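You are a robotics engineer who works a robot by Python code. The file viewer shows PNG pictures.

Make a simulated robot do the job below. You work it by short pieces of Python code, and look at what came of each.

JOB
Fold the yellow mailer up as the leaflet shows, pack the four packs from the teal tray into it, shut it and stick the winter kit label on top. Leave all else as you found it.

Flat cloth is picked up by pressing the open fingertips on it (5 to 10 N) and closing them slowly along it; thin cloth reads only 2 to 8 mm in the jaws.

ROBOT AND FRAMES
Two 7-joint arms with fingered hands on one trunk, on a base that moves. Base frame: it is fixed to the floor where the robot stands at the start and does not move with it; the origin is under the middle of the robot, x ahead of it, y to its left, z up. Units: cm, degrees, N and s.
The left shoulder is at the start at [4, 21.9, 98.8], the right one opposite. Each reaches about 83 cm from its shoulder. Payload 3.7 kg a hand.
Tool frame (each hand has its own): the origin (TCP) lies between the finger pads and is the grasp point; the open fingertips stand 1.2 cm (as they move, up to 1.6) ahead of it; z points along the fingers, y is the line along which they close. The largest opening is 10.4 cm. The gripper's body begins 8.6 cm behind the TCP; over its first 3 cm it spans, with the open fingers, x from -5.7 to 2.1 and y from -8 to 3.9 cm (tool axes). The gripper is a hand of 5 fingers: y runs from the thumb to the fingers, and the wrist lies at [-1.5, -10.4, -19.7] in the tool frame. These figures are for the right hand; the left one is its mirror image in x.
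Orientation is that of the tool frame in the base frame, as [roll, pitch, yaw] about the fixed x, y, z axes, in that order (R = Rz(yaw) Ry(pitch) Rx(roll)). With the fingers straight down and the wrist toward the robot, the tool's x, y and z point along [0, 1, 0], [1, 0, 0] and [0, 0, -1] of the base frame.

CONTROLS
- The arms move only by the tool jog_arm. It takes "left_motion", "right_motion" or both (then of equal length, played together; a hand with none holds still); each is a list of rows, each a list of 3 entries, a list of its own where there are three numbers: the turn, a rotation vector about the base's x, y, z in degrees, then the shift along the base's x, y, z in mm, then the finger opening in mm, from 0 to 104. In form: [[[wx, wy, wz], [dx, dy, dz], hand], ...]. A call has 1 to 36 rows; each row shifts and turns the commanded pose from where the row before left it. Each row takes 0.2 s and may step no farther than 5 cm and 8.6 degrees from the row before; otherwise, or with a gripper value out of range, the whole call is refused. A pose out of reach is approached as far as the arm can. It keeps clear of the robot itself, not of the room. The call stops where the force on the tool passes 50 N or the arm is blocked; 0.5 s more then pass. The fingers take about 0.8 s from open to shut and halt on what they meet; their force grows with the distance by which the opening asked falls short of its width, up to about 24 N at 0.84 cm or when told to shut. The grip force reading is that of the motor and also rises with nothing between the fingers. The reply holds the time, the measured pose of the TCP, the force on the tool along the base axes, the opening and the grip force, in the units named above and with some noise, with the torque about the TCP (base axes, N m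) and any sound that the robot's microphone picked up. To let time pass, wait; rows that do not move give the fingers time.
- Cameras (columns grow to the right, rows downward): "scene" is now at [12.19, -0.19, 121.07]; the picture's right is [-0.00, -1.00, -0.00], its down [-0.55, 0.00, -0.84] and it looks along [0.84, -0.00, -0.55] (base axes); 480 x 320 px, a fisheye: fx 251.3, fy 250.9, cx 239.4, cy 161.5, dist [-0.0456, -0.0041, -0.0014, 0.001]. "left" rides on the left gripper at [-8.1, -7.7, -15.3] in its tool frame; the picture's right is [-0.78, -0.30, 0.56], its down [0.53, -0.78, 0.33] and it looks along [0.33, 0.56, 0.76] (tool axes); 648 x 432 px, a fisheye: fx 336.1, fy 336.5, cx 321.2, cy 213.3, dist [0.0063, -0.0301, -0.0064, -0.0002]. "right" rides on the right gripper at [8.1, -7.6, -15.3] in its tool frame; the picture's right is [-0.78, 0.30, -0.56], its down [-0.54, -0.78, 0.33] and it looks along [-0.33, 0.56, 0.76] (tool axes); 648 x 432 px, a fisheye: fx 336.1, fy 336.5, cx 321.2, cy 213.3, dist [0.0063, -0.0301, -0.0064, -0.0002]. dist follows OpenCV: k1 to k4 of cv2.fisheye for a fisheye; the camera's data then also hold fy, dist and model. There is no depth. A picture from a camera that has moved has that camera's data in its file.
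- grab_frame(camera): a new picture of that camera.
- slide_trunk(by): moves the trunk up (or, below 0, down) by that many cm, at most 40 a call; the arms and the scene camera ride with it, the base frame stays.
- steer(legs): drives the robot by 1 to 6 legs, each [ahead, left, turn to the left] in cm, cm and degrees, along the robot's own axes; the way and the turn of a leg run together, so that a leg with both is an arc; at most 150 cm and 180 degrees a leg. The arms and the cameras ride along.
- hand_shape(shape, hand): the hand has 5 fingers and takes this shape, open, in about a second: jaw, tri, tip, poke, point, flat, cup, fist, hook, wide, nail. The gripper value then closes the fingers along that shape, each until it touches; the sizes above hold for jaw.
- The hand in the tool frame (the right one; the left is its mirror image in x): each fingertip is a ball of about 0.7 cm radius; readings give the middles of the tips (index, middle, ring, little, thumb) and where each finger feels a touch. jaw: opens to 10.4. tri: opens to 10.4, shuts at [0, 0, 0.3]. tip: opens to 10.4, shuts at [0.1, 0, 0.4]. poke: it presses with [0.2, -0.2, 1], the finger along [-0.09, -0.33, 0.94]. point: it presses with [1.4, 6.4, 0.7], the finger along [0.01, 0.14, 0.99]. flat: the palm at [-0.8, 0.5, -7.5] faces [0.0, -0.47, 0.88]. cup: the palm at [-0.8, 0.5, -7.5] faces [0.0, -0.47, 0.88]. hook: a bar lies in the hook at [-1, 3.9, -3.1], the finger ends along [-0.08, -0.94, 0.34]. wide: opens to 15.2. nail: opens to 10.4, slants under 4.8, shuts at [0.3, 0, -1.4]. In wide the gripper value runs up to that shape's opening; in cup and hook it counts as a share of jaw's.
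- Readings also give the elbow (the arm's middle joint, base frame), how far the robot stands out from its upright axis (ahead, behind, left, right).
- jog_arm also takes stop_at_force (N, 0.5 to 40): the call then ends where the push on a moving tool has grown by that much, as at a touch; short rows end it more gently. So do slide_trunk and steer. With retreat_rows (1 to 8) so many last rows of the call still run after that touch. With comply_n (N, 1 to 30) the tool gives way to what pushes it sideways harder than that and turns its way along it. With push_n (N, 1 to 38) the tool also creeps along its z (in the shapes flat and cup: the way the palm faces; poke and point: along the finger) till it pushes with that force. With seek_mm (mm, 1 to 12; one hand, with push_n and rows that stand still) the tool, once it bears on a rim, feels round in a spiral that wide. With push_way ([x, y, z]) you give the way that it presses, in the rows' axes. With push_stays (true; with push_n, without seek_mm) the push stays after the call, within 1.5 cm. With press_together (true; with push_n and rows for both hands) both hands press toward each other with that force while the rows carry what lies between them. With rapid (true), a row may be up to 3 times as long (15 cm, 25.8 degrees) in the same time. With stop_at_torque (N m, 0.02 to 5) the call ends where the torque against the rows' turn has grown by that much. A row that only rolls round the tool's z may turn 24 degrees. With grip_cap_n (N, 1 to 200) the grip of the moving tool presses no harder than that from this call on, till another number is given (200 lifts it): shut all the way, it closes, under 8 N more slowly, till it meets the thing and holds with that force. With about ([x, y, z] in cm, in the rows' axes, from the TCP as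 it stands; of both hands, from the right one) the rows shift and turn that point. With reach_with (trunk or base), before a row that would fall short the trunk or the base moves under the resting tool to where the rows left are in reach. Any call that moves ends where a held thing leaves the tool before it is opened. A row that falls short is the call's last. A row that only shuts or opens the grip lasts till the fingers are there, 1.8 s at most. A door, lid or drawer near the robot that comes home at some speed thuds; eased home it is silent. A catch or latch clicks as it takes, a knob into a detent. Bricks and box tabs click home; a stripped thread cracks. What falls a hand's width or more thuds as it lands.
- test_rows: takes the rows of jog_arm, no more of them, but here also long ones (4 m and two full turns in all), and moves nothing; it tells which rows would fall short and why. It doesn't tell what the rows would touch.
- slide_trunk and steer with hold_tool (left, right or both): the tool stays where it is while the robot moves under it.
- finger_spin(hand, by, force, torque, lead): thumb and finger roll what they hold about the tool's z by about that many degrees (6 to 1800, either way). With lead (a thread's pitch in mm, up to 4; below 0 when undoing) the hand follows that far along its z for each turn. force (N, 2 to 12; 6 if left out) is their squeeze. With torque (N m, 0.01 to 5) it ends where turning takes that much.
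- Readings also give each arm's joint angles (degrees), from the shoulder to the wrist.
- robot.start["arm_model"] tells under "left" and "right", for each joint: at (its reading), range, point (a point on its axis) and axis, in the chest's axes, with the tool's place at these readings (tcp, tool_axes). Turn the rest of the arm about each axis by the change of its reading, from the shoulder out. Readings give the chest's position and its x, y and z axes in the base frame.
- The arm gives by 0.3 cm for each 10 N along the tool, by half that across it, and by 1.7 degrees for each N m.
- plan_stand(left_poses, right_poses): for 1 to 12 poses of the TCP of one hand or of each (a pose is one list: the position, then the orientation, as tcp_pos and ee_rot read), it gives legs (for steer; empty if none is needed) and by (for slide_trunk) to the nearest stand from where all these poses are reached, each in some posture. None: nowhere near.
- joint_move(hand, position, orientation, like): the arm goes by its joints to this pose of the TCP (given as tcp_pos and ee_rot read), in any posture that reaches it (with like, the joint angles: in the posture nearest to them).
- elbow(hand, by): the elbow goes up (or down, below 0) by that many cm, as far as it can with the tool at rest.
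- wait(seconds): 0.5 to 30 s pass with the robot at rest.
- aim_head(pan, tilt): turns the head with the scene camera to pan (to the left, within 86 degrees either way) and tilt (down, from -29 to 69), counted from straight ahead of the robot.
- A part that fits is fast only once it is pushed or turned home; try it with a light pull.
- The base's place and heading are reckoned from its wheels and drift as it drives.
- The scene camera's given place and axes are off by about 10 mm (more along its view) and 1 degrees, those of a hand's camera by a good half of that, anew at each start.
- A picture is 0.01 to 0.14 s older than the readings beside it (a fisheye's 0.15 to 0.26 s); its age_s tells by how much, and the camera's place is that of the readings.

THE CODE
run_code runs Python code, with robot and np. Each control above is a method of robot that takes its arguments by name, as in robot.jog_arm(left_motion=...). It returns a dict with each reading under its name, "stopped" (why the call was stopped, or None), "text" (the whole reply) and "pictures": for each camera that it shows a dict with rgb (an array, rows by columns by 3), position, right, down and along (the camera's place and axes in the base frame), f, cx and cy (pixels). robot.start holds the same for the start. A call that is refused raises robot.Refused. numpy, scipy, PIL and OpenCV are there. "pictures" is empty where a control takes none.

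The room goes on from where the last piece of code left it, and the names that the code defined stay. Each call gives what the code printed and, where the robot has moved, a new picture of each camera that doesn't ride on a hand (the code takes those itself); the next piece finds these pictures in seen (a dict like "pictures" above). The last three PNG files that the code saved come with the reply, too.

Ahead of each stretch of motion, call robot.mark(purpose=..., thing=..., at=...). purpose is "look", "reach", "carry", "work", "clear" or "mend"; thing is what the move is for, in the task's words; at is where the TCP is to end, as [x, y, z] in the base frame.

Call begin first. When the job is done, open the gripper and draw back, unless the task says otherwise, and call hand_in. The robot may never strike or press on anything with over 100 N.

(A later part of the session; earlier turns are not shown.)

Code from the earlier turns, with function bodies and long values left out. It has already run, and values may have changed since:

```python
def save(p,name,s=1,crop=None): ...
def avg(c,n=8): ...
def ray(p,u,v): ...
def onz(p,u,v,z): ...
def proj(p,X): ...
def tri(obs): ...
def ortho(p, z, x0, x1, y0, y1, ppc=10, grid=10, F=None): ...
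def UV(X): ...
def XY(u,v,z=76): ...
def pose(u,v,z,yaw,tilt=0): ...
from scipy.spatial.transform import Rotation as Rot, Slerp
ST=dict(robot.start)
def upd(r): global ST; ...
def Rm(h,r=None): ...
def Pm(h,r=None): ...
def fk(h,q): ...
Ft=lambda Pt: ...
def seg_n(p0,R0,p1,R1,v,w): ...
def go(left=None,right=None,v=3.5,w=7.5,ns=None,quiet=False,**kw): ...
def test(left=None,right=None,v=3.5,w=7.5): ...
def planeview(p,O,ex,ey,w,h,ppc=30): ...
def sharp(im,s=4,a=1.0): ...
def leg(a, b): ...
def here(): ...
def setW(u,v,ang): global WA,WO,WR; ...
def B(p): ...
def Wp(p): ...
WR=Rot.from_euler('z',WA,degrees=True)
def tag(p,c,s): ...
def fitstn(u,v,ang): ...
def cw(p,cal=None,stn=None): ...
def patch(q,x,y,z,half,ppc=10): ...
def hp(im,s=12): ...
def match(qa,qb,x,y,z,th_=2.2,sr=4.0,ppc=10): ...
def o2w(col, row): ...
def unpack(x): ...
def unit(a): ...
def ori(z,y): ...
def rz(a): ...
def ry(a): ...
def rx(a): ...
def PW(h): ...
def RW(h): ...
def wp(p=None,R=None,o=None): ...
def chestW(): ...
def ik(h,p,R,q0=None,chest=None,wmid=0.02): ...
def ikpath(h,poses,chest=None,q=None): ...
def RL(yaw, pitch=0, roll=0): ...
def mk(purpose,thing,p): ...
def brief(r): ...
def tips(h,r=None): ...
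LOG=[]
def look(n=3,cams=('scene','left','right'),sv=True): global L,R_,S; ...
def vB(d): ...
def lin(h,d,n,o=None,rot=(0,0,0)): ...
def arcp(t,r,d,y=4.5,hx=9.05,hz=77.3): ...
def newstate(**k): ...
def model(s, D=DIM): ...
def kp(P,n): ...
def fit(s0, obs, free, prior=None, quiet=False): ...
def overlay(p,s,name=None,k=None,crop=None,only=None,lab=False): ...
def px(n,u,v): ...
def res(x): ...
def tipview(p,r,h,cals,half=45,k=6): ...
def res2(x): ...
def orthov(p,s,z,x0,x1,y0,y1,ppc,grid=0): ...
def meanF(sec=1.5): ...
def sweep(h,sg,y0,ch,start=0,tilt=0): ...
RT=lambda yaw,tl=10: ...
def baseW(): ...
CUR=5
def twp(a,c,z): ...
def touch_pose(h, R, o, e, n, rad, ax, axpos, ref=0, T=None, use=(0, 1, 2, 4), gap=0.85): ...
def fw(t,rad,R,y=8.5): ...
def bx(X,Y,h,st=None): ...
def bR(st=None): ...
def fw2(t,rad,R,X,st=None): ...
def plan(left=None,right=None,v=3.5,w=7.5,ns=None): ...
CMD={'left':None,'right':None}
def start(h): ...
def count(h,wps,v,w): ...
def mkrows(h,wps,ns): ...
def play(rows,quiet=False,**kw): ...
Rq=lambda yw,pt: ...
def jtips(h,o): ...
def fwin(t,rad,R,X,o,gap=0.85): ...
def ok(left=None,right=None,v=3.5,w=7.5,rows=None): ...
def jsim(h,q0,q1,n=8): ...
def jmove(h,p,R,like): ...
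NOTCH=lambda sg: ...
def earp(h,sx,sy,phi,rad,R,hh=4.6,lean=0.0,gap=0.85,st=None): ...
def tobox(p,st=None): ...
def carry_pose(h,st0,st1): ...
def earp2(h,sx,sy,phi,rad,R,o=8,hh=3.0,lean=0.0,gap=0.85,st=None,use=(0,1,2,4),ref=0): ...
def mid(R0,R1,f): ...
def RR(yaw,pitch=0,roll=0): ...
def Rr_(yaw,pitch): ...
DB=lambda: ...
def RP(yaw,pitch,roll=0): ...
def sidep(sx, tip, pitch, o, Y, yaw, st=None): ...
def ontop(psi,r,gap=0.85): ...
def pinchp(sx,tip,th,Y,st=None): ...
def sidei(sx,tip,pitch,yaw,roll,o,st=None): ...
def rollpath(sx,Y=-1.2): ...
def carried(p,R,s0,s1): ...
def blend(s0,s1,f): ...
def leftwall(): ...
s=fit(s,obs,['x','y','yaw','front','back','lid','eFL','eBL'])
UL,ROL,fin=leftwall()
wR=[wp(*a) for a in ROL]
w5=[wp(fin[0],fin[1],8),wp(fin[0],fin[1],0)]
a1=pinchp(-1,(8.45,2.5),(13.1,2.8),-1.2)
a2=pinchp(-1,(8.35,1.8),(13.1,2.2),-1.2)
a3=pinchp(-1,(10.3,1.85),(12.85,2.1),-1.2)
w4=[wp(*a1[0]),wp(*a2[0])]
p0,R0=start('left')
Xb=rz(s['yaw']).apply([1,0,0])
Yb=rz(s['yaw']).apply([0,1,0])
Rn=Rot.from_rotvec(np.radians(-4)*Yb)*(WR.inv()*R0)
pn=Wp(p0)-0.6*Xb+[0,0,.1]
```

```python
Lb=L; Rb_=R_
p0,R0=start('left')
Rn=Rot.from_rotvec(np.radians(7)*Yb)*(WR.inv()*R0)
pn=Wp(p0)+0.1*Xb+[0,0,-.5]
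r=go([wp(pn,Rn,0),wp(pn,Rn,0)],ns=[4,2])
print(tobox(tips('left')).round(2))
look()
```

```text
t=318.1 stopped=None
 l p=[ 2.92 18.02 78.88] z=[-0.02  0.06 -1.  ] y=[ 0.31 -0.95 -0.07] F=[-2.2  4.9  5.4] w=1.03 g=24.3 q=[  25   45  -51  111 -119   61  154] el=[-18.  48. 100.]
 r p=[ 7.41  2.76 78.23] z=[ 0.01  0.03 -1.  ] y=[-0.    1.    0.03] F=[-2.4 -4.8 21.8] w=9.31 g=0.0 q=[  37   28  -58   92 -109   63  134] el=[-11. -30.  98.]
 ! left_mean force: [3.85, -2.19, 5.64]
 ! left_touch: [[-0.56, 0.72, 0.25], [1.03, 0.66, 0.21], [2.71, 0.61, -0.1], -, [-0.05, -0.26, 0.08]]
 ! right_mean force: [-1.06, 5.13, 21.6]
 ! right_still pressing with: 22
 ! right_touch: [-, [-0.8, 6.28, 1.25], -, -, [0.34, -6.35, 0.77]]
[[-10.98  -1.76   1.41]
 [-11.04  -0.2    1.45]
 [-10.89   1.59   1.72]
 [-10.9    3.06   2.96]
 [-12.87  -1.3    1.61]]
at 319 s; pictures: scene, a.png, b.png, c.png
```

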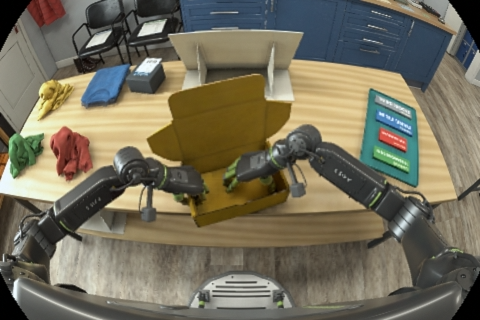

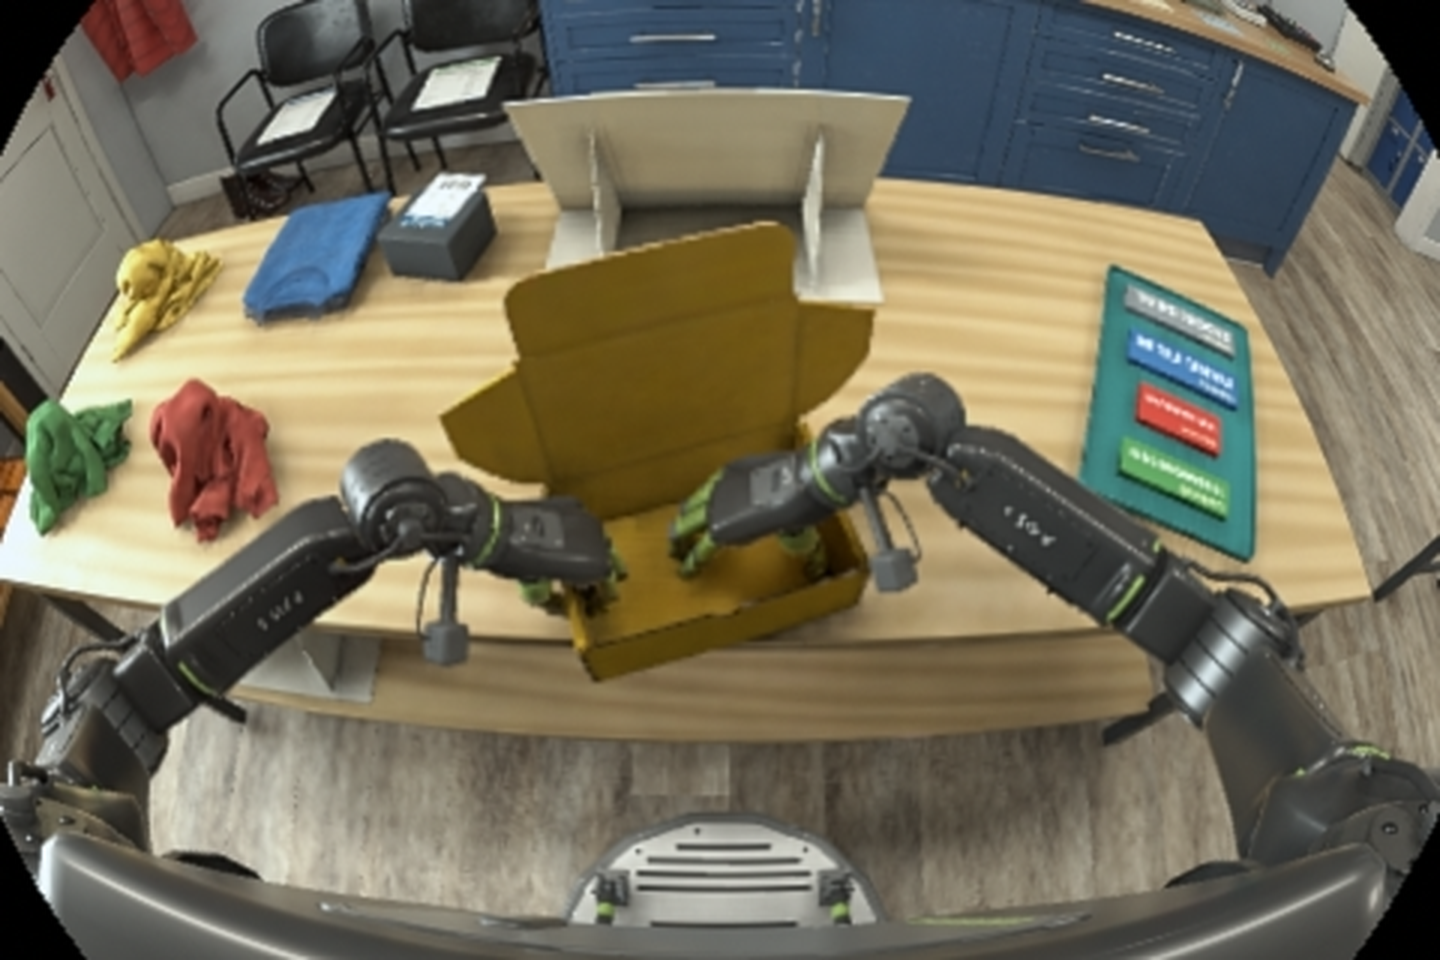

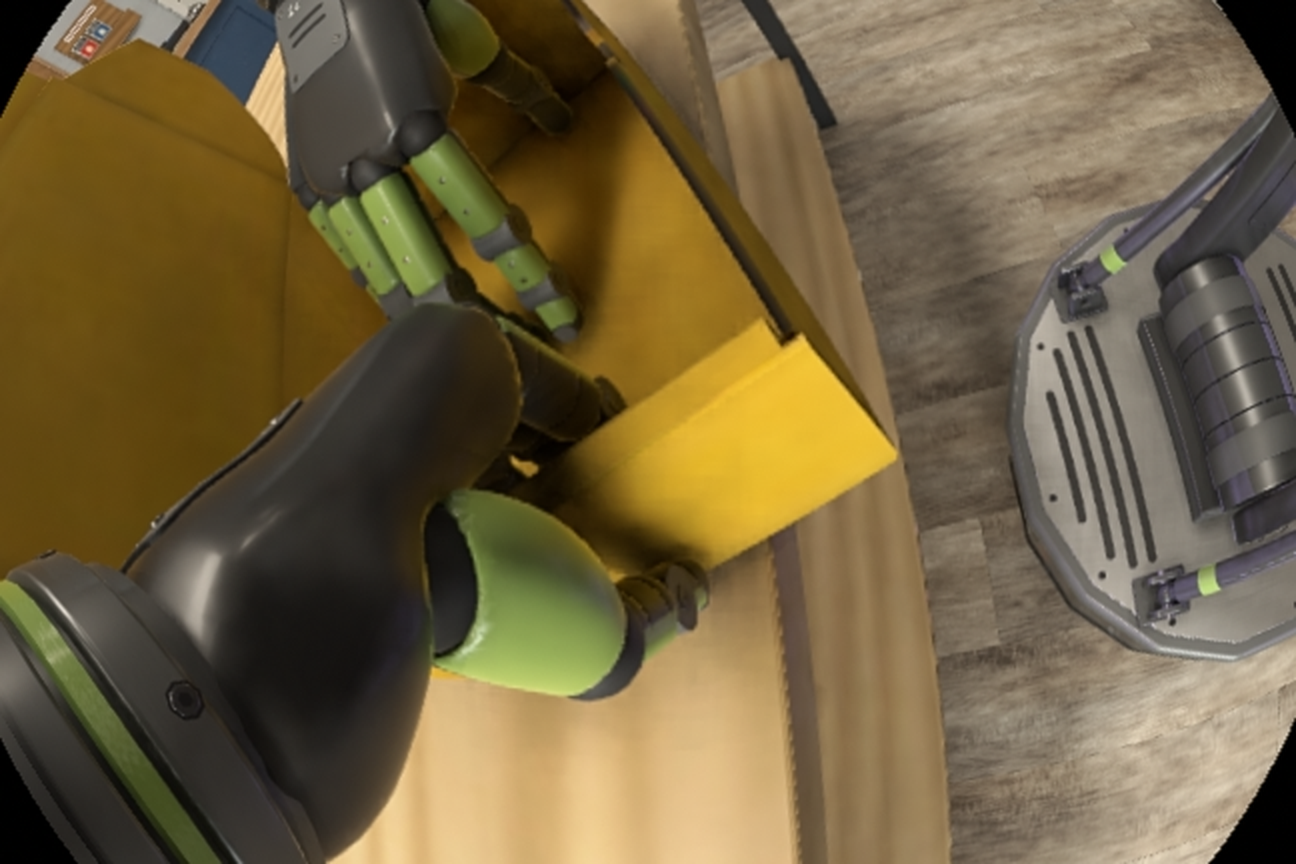

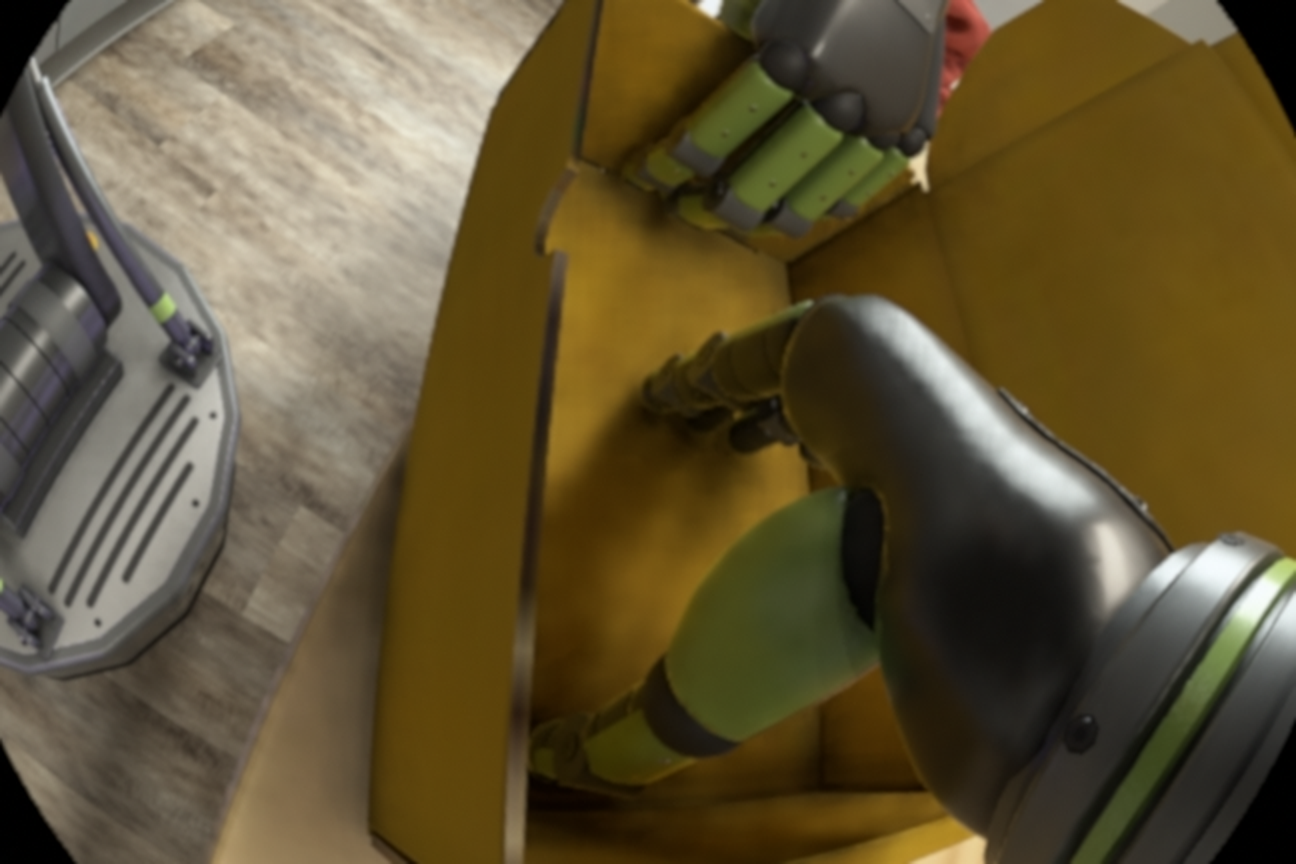

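```python
def onbox(p,u,v,axis,val,k=None):
    k=k or (3 if p['cam']=='scene' else 2); q=cw(p); d=ray(q,(u+.5)/k-.5,(v+.5)/k-.5)
    d=d[1] if isinstance(d,tuple) else d
    o=tobox(q['position']); d=rz(s['yaw']).inv().apply(d); t=(val-o[axis])/d[axis]; return (o+t*d).round(2)
L8=tag(avg('left',8),'left',CUR); L8['st']=ST
save(L8,'b.png',10,(340,130,460,250))
for P,pts in ((L,((766,319),(782,346),(803,335),(897,455))),(Lb,((748,287),(761,313),(779,302),(897,456)))):
    print(tobox(cw(P)['position']).round(1))
    for (u,v),Y in zip(pts,(-7.25,-7.25,-7.8,-7.8)): print((u,v),onbox(P,u,v,1,Y))
R8=tag(avg('right',8),'right',CUR); R8['st']=ST
save(R8,'c.png',8,(270,40,480,160))
```

```text
[-18.   -8.6  17.7]
(766, 319) [-10.25  -7.25   6.28]
(782, 346) [-11.01  -7.25   6.3 ]
(803, 335) [-11.66  -7.8    7.27]
(897, 455) [-12.29  -7.8    0.59]
[-20.   -8.6  16.9]
(748, 287) [-9.86 -7.25  6.38]
(761, 313) [-11.01  -7.25   6.74]
(779, 302) [-12.26  -7.8    8.12]
(897, 456) [-12.72  -7.8    1.37]
at 322 s; pictures: b.png, c.png
```

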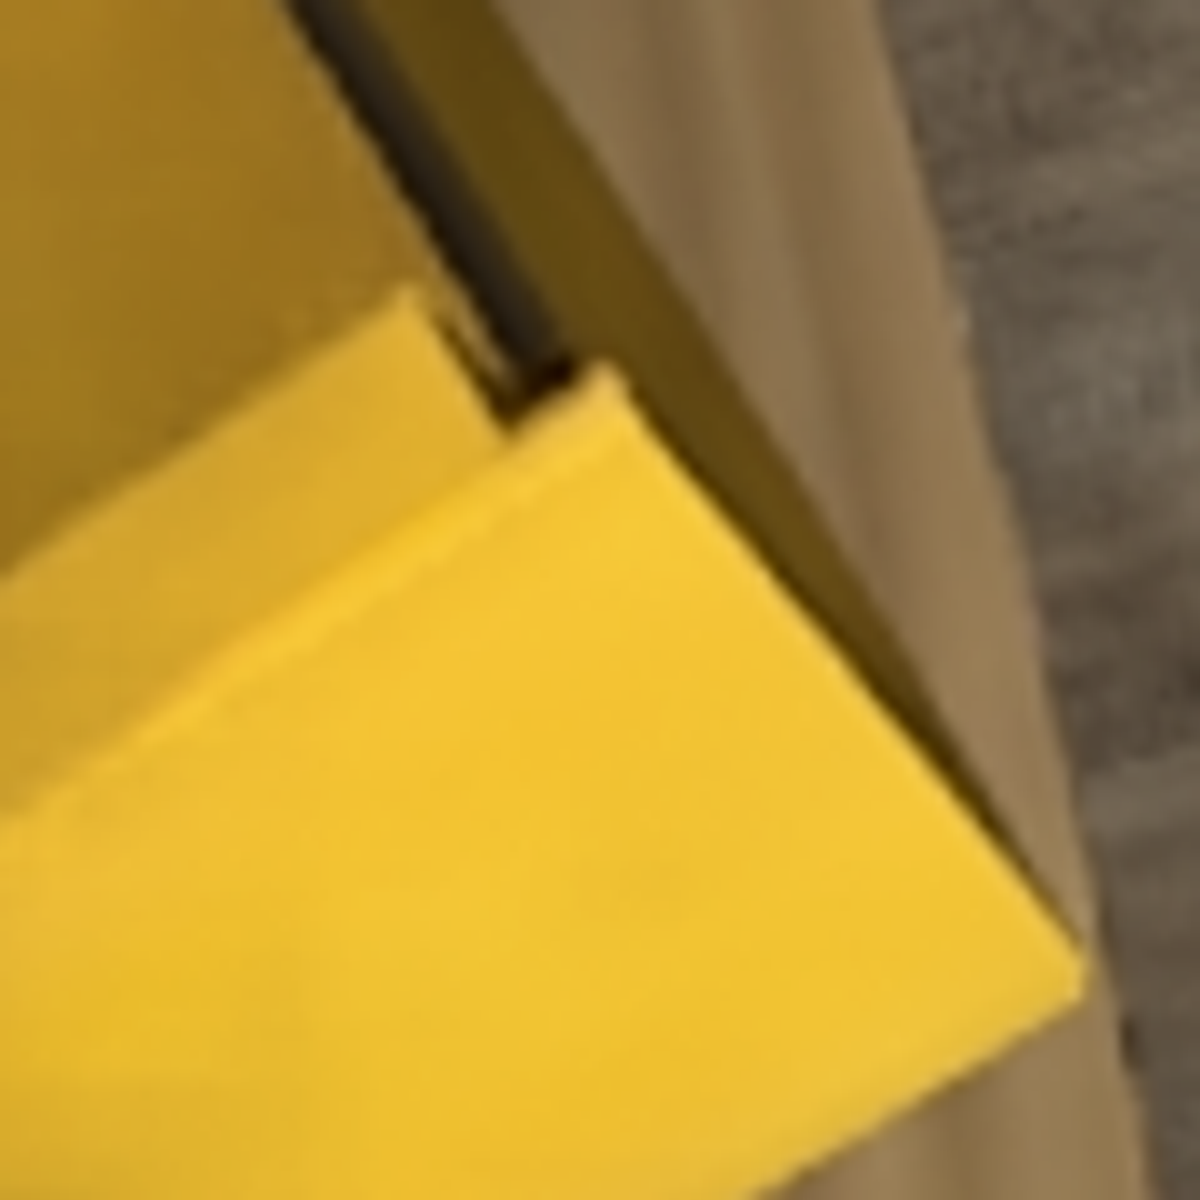

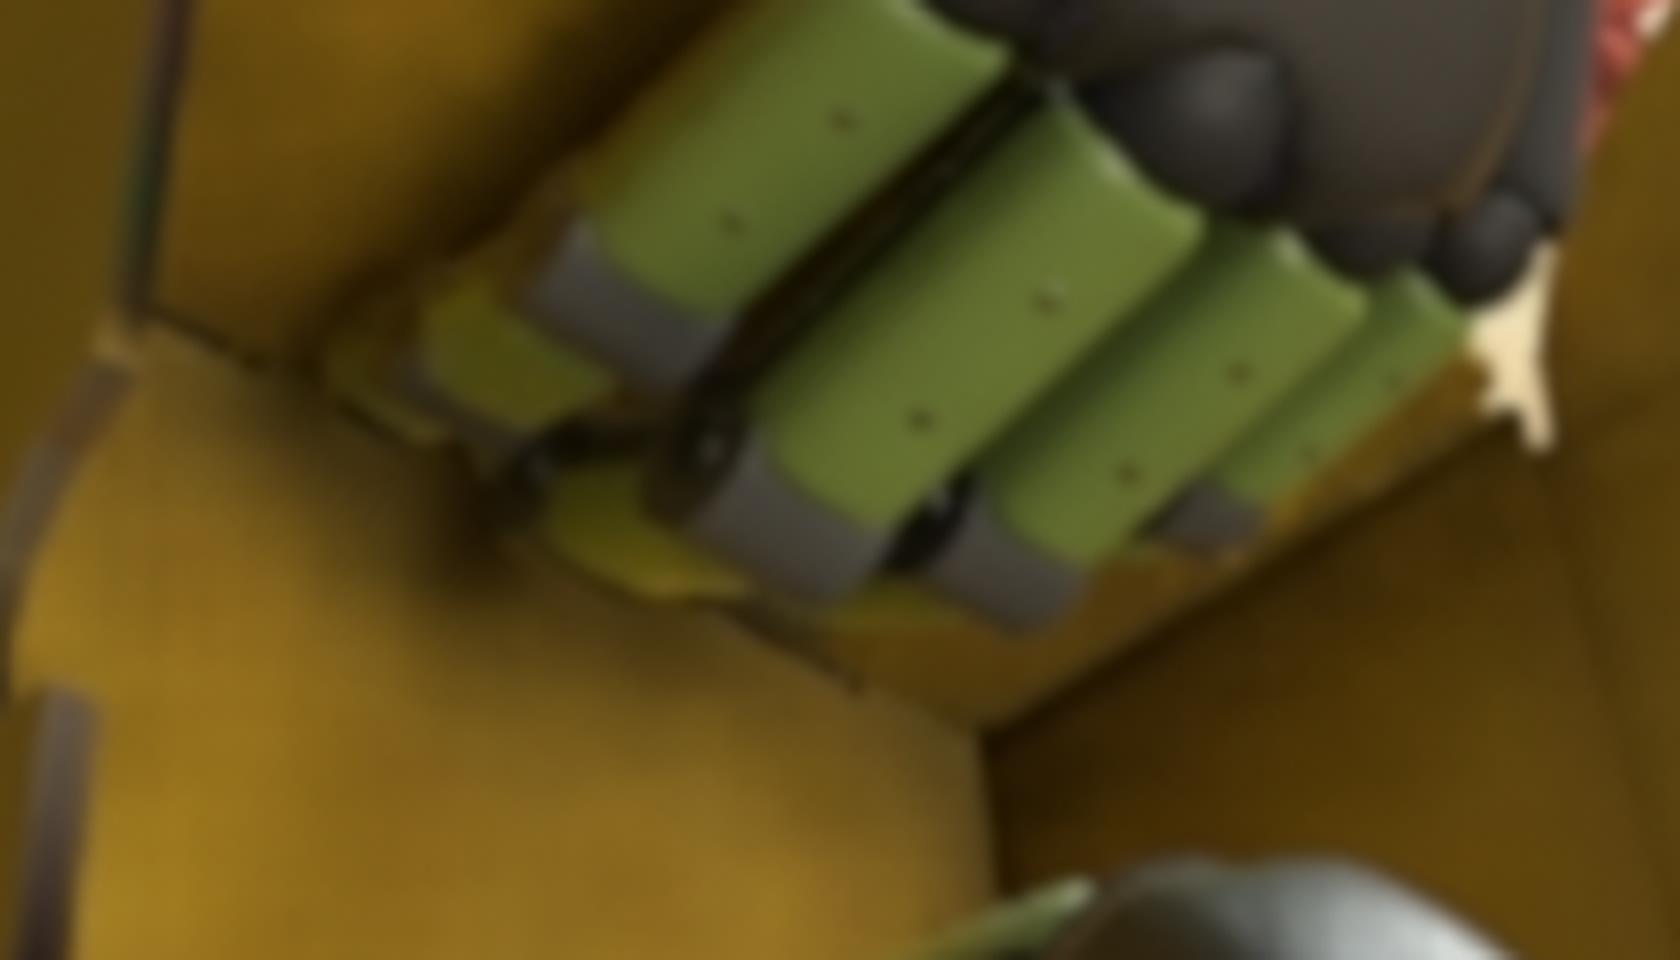

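```python
CMD['left']=None
Rt=bR()*RP(-90,90)
def tipat(h,R,o,P,i=1): return P-R.apply(jtips(h,o)[i])
pl=tobox(PW('left'))
top=tipat('left',Rt,0,bx(-11.8,0,9.7))
w_=[wp(bx(pl[0],pl[1],pl[2]+.3),Rt,35),wp(bx(-11.9,-1.1,10.3),Rt,30),wp(top+[0,0,.4],Rt,0),wp(top+[0,0,.3],Rt,0)]
if ok(w_):
    mk('work','top of the left side wall',top-[0,0,1])
    go(w_,ns=[2,3,2,1],quiet=True)
    look(sv=False); save(R_,'c.png',2); save(L,'b.png',2); Rpre=R_
    print(tobox(tips('left')).round(2))
    r=play({'left':lin('left',[0,0,-1.8],9,0)},stop_at_force=2.5)
    print(tobox(tips('left')).round(2))
```

```text
[[-11.98  -1.78   9.65]
 [-12.03  -0.05   9.79]
 [-11.87   1.66  10.13]
 [-11.98   3.15  11.28]
 [-13.33  -1.18   9.8 ]]
t=330.6 stopped=stopped in row 7 (left hand): the force on the tool changed by as much as was asked; the commanded pose now lies on the row's line, as far along as the tool got
 l p=[ 2.77 18.48 86.46] z=[-0.  0. -1.] y=[ 0.31 -0.95 -0.  ] F=[0.2 1.1 1. ] w=0.0 g=23.2 q=[  28   51  -46  120 -111   64  158] el=[-18.  51. 103.]
 r p=[ 7.63  2.96 78.19] z=[ 0.01  0.02 -1.  ] y=[-0.    1.    0.02] F=[-1.4 -1.7 21.9] w=9.23 g=0.1 q=[  37   27  -58   92 -109   63  134] el=[-11. -30.  98.]
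 ! right_still pressing with: 22
 ! right_touch: [-, [-0.77, 6.2, 1.07], -, -, [0.39, -6.44, 0.85]]
 ! stopped in row 7 (left hand): the force on the tool changed by as much as was asked; the commanded pose now lies on the row's line, as far along as the tool got
[[-1.194e+01 -1.720e+00  8.860e+00]
 [-1.222e+01  1.000e-02  9.050e+00]
 [-1.211e+01  1.700e+00  9.260e+00]
 [-1.197e+01  3.130e+00  1.048e+01]
 [-1.233e+01 -1.070e+00  9.200e+00]]
at 331 s; pictures: scene, c.png, b.png
```

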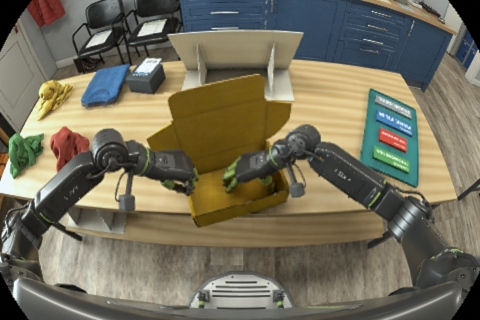

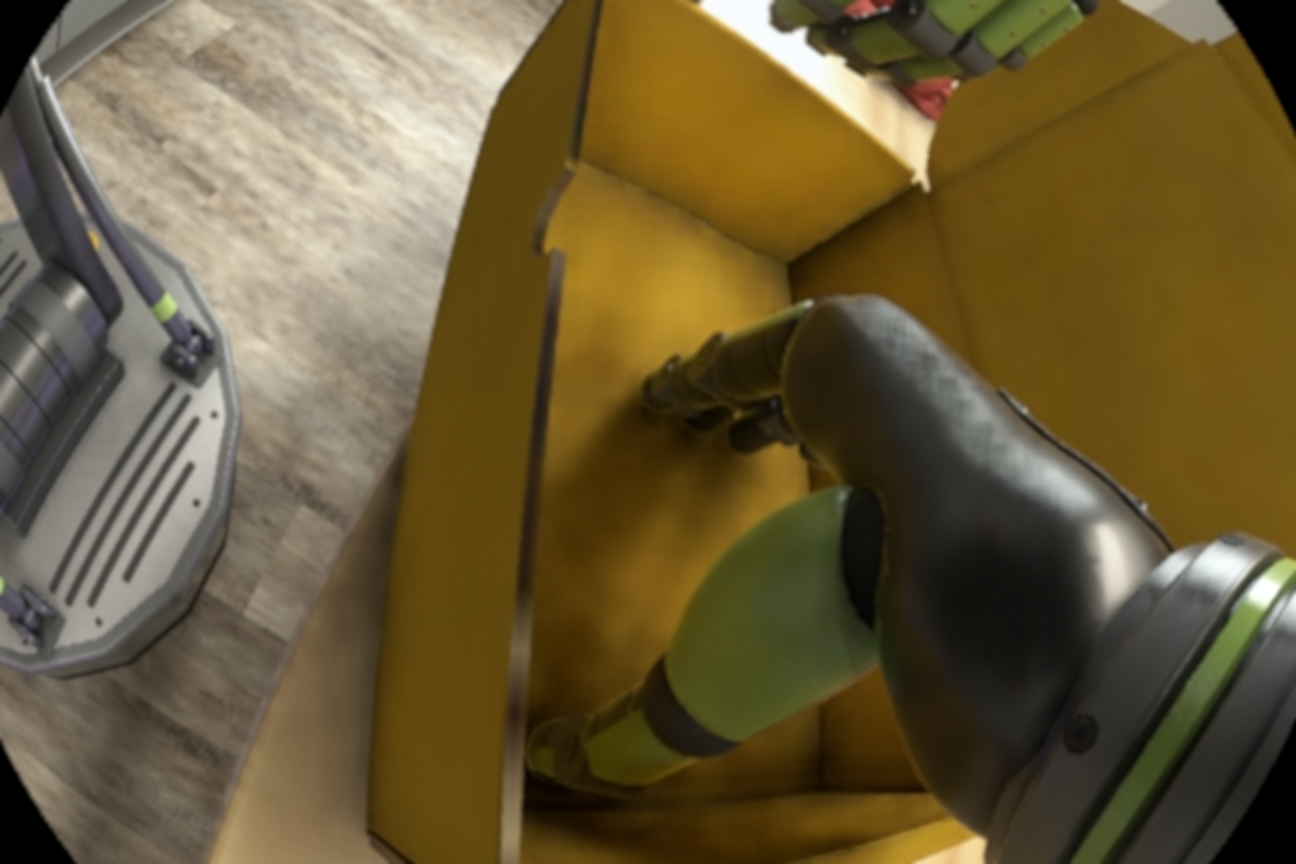

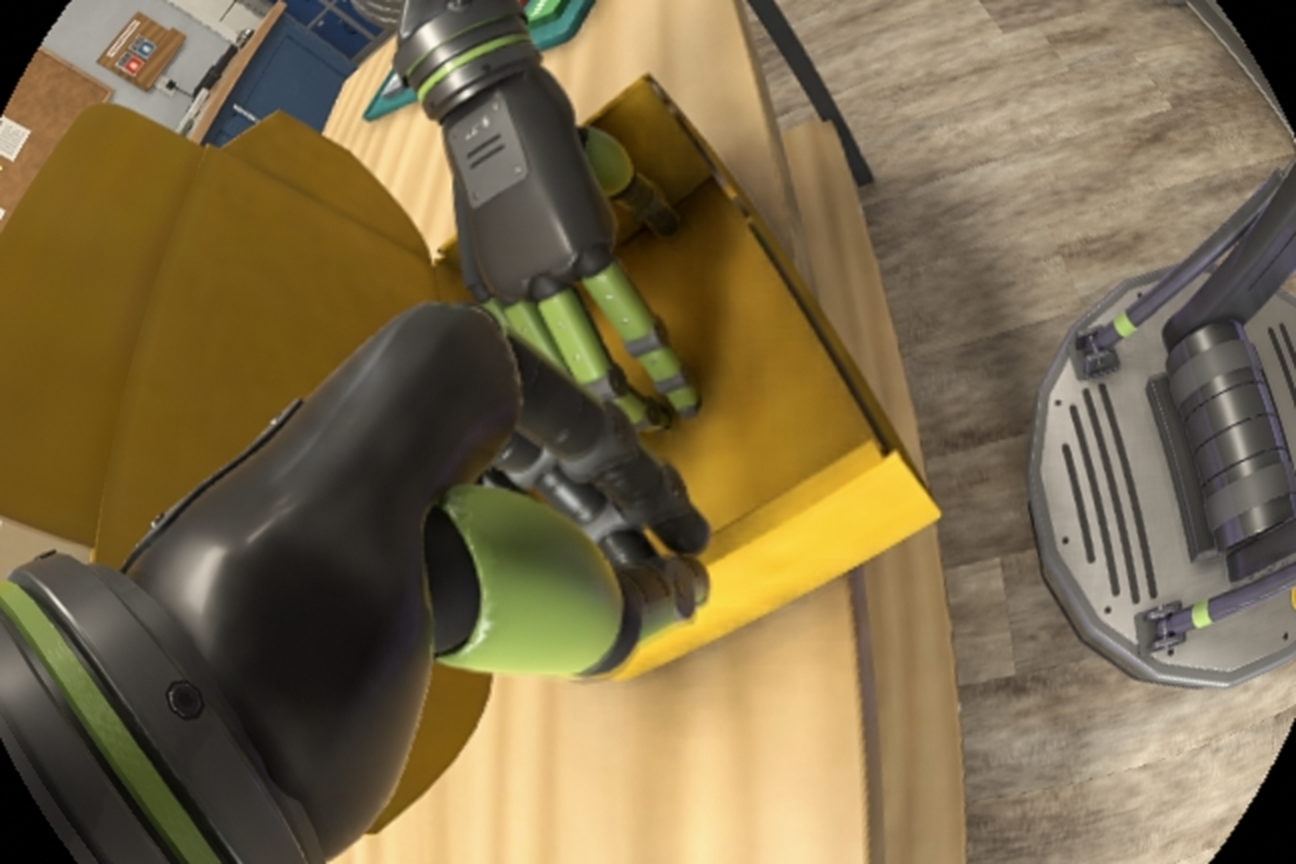

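```python
R8=tag(avg('right',12),'right',CUR); R8['st']=ST
def enh(p,name,k,crop,gain=1.8):
    im=np.clip(p['rgb'].astype(float)*gain,0,255).astype(np.uint8); save(im,name,k,crop)
enh(R8,'c.png',7,(280,0,480,150))
old=[p for p in LOG if p['cam']=='right' and abs(p['st']['time']-283.3)<.2][0]
enh(old,'a.png',7,(280,0,480,150))
```

```text
at 333 s; pictures: c.png, a.png
```

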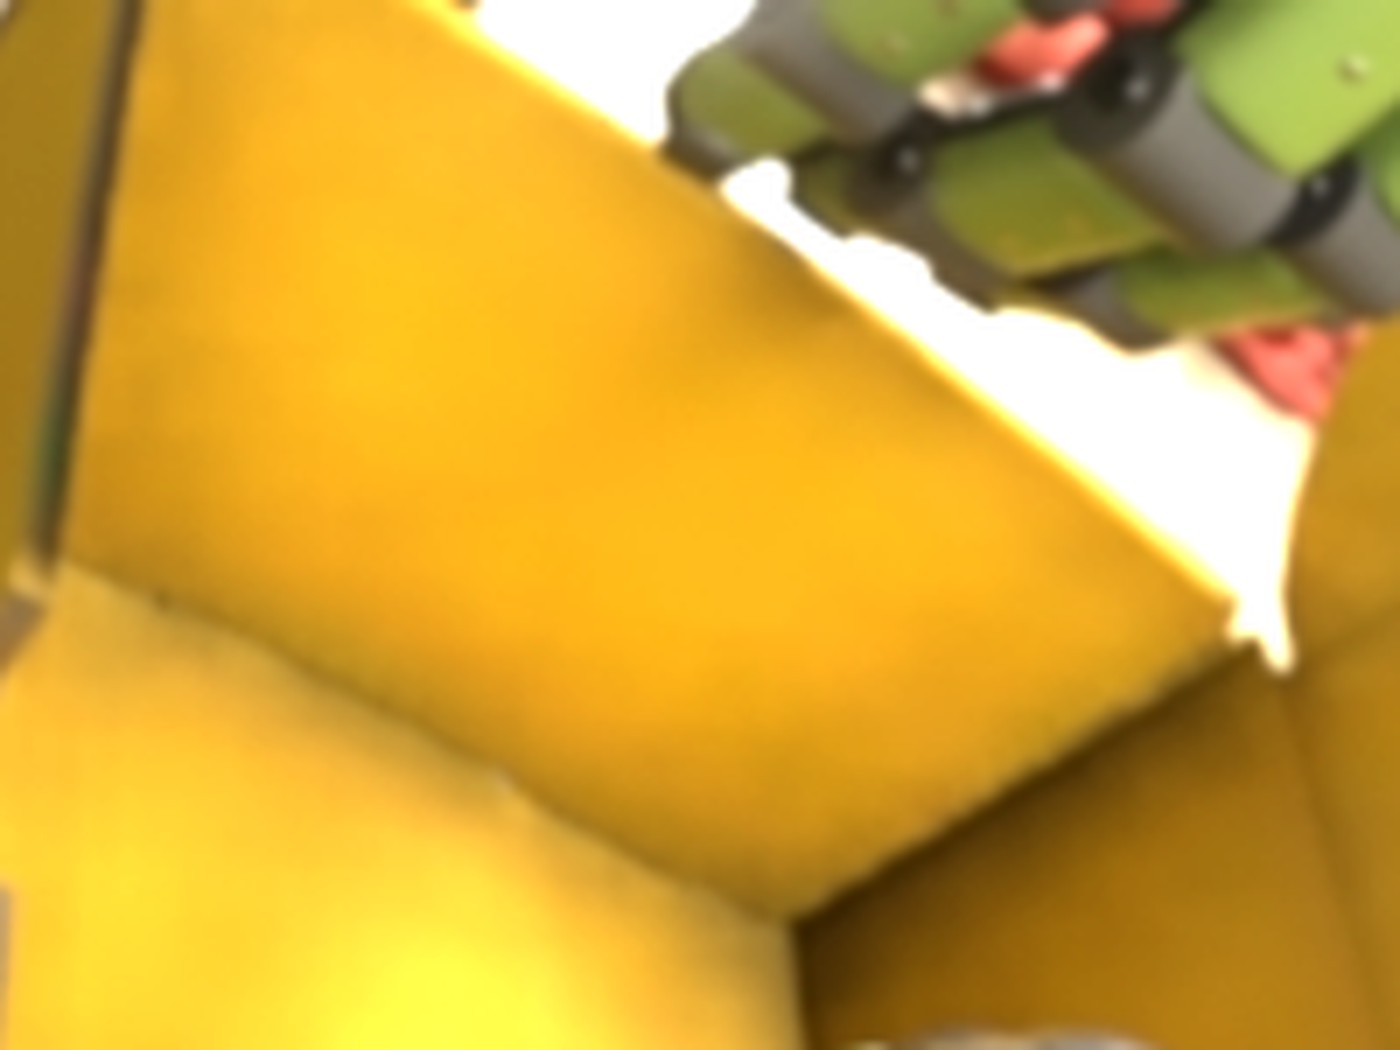

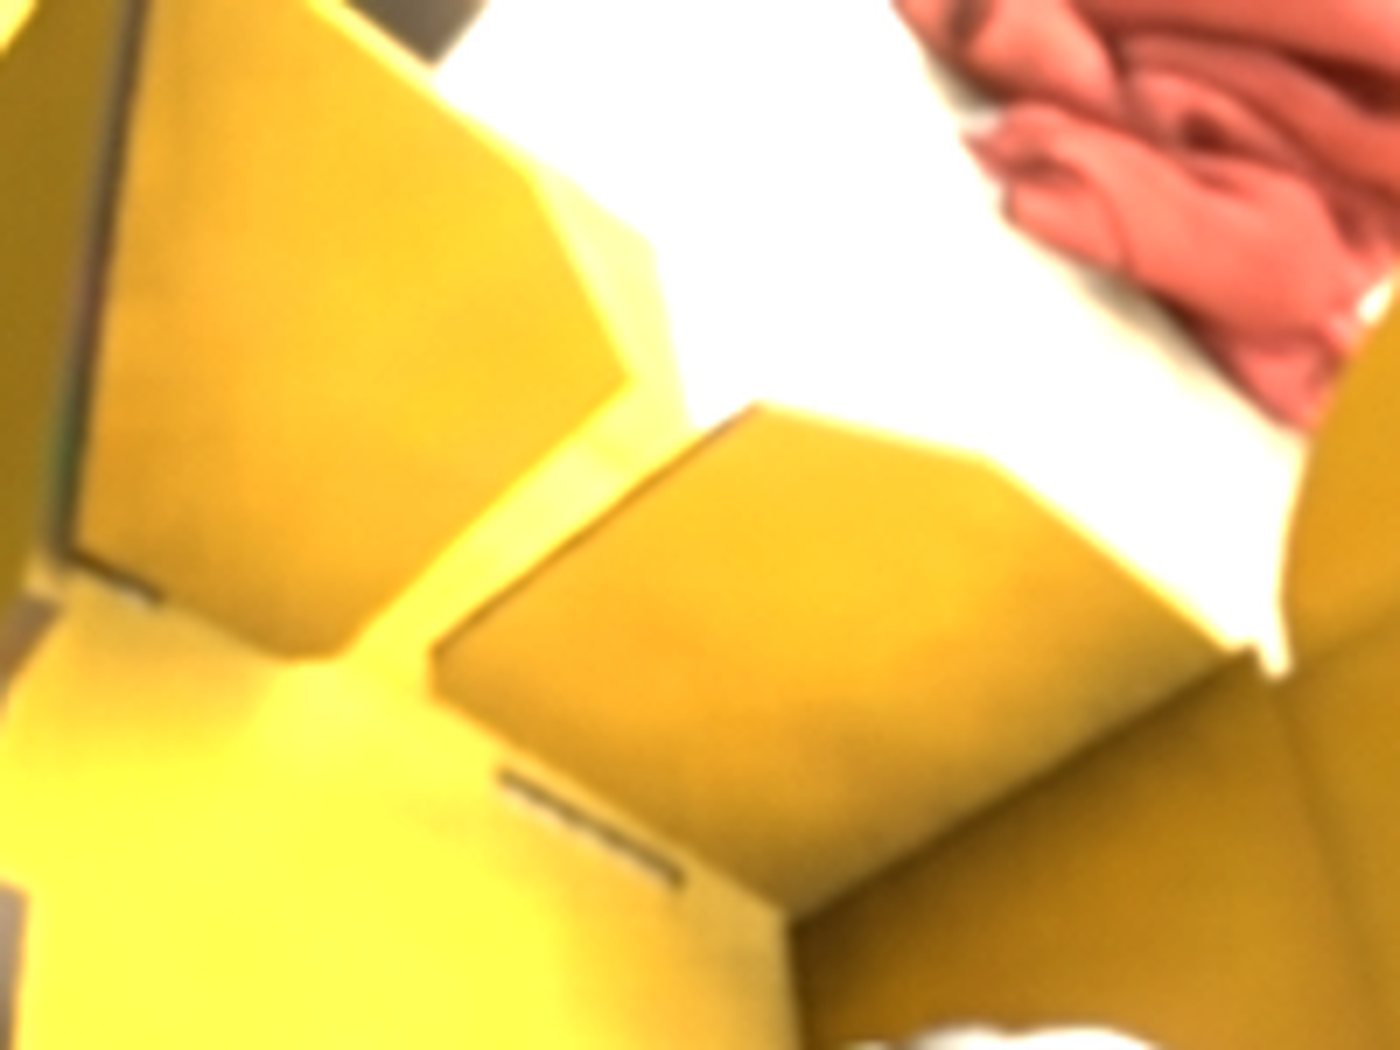

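```python
CMD['left']=None
rows=lin('left',0.3*Xb,1,0)+lin('left',[0,0,0],6,0)
r=play({'left':rows},push_n=18,push_way=[0,0,-1])
print(tobox(tips('left')).round(2),tobox(PW('left')))
R8=tag(avg('right',8),'right',CUR); R8['st']=ST
enh(R8,'c.png',7,(280,0,480,150))
```

```text
t=337.3 stopped=None
 l p=[ 2.99 18.13 86.21] z=[ 0.   -0.01 -1.  ] y=[ 0.32 -0.95  0.01] F=[-0.9  1.2 17.9] w=0.0 g=23.7 q=[  28   50  -46  120 -111   64  158] el=[-18.  51. 103.]
 r p=[ 7.48  2.74 78.32] z=[ 0.01  0.03 -1.  ] y=[-0.01  1.    0.03] F=[-0.3 -2.  21.6] w=9.27 g=0.1 q=[  37   27  -58   92 -109   63  134] el=[-11. -30.  98.]
 ! left_mean force: [2.37, -1.4, 16.33]
 ! right_mean force: [-0.72, 1.58, 20.65]
 ! right_still pressing with: 22
 ! right_touch: [-, [-0.75, 6.14, 1.11], -, -, [0.38, -6.41, 0.81]]
[[-11.68  -1.62   8.71]
 [-11.82   0.11   8.8 ]
 [-11.72   1.8    9.01]
 [-11.59   3.23  10.23]
 [-12.02  -0.8    8.96]] [-12.12944496  -1.0197878    9.06      ]
at 338 s; pictures: scene, c.png
```

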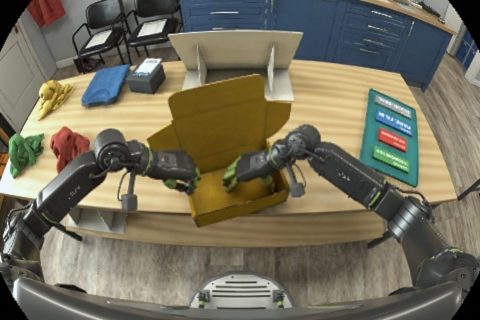

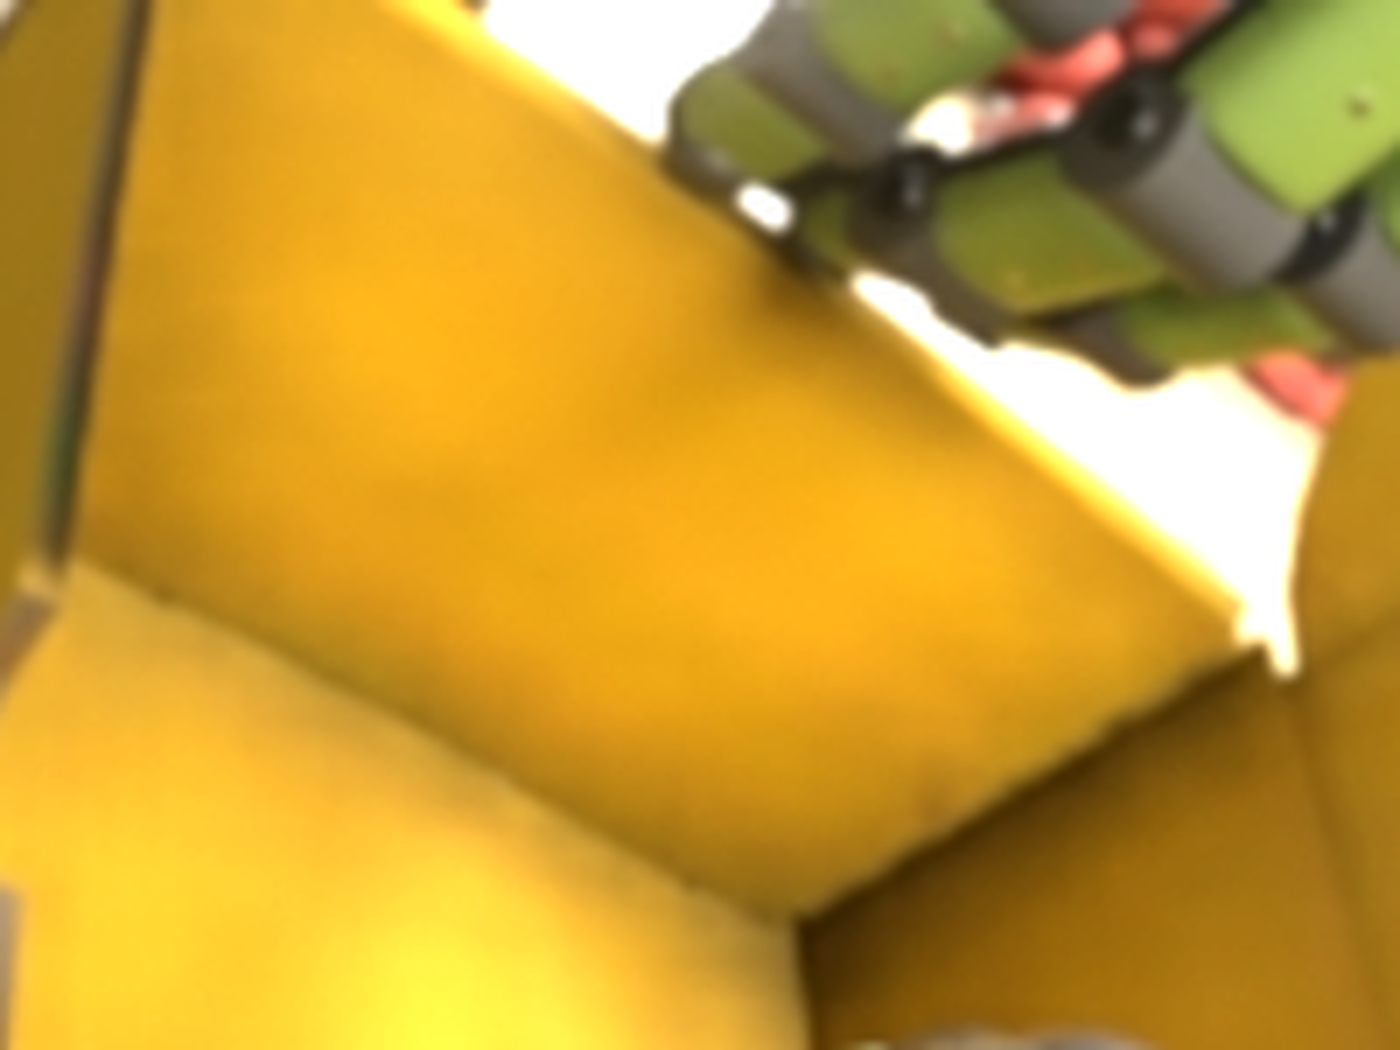

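```python
L8=tag(avg('left',12),'left',CUR); L8['st']=ST
enh(L8,'b.png',10,(270,20,400,150),2.5)
S8=tag(avg('scene',12),'scene',CUR); S8['st']=ST
im=ortho(cw(S8),79.0,0,62,-80,-25,ppc=20,grid=5); save(im,'a.png',1)
save(S8,'c.png',10,(350,75,440,195))
```

```text
at 342 s; pictures: b.png, a.png, c.png
```

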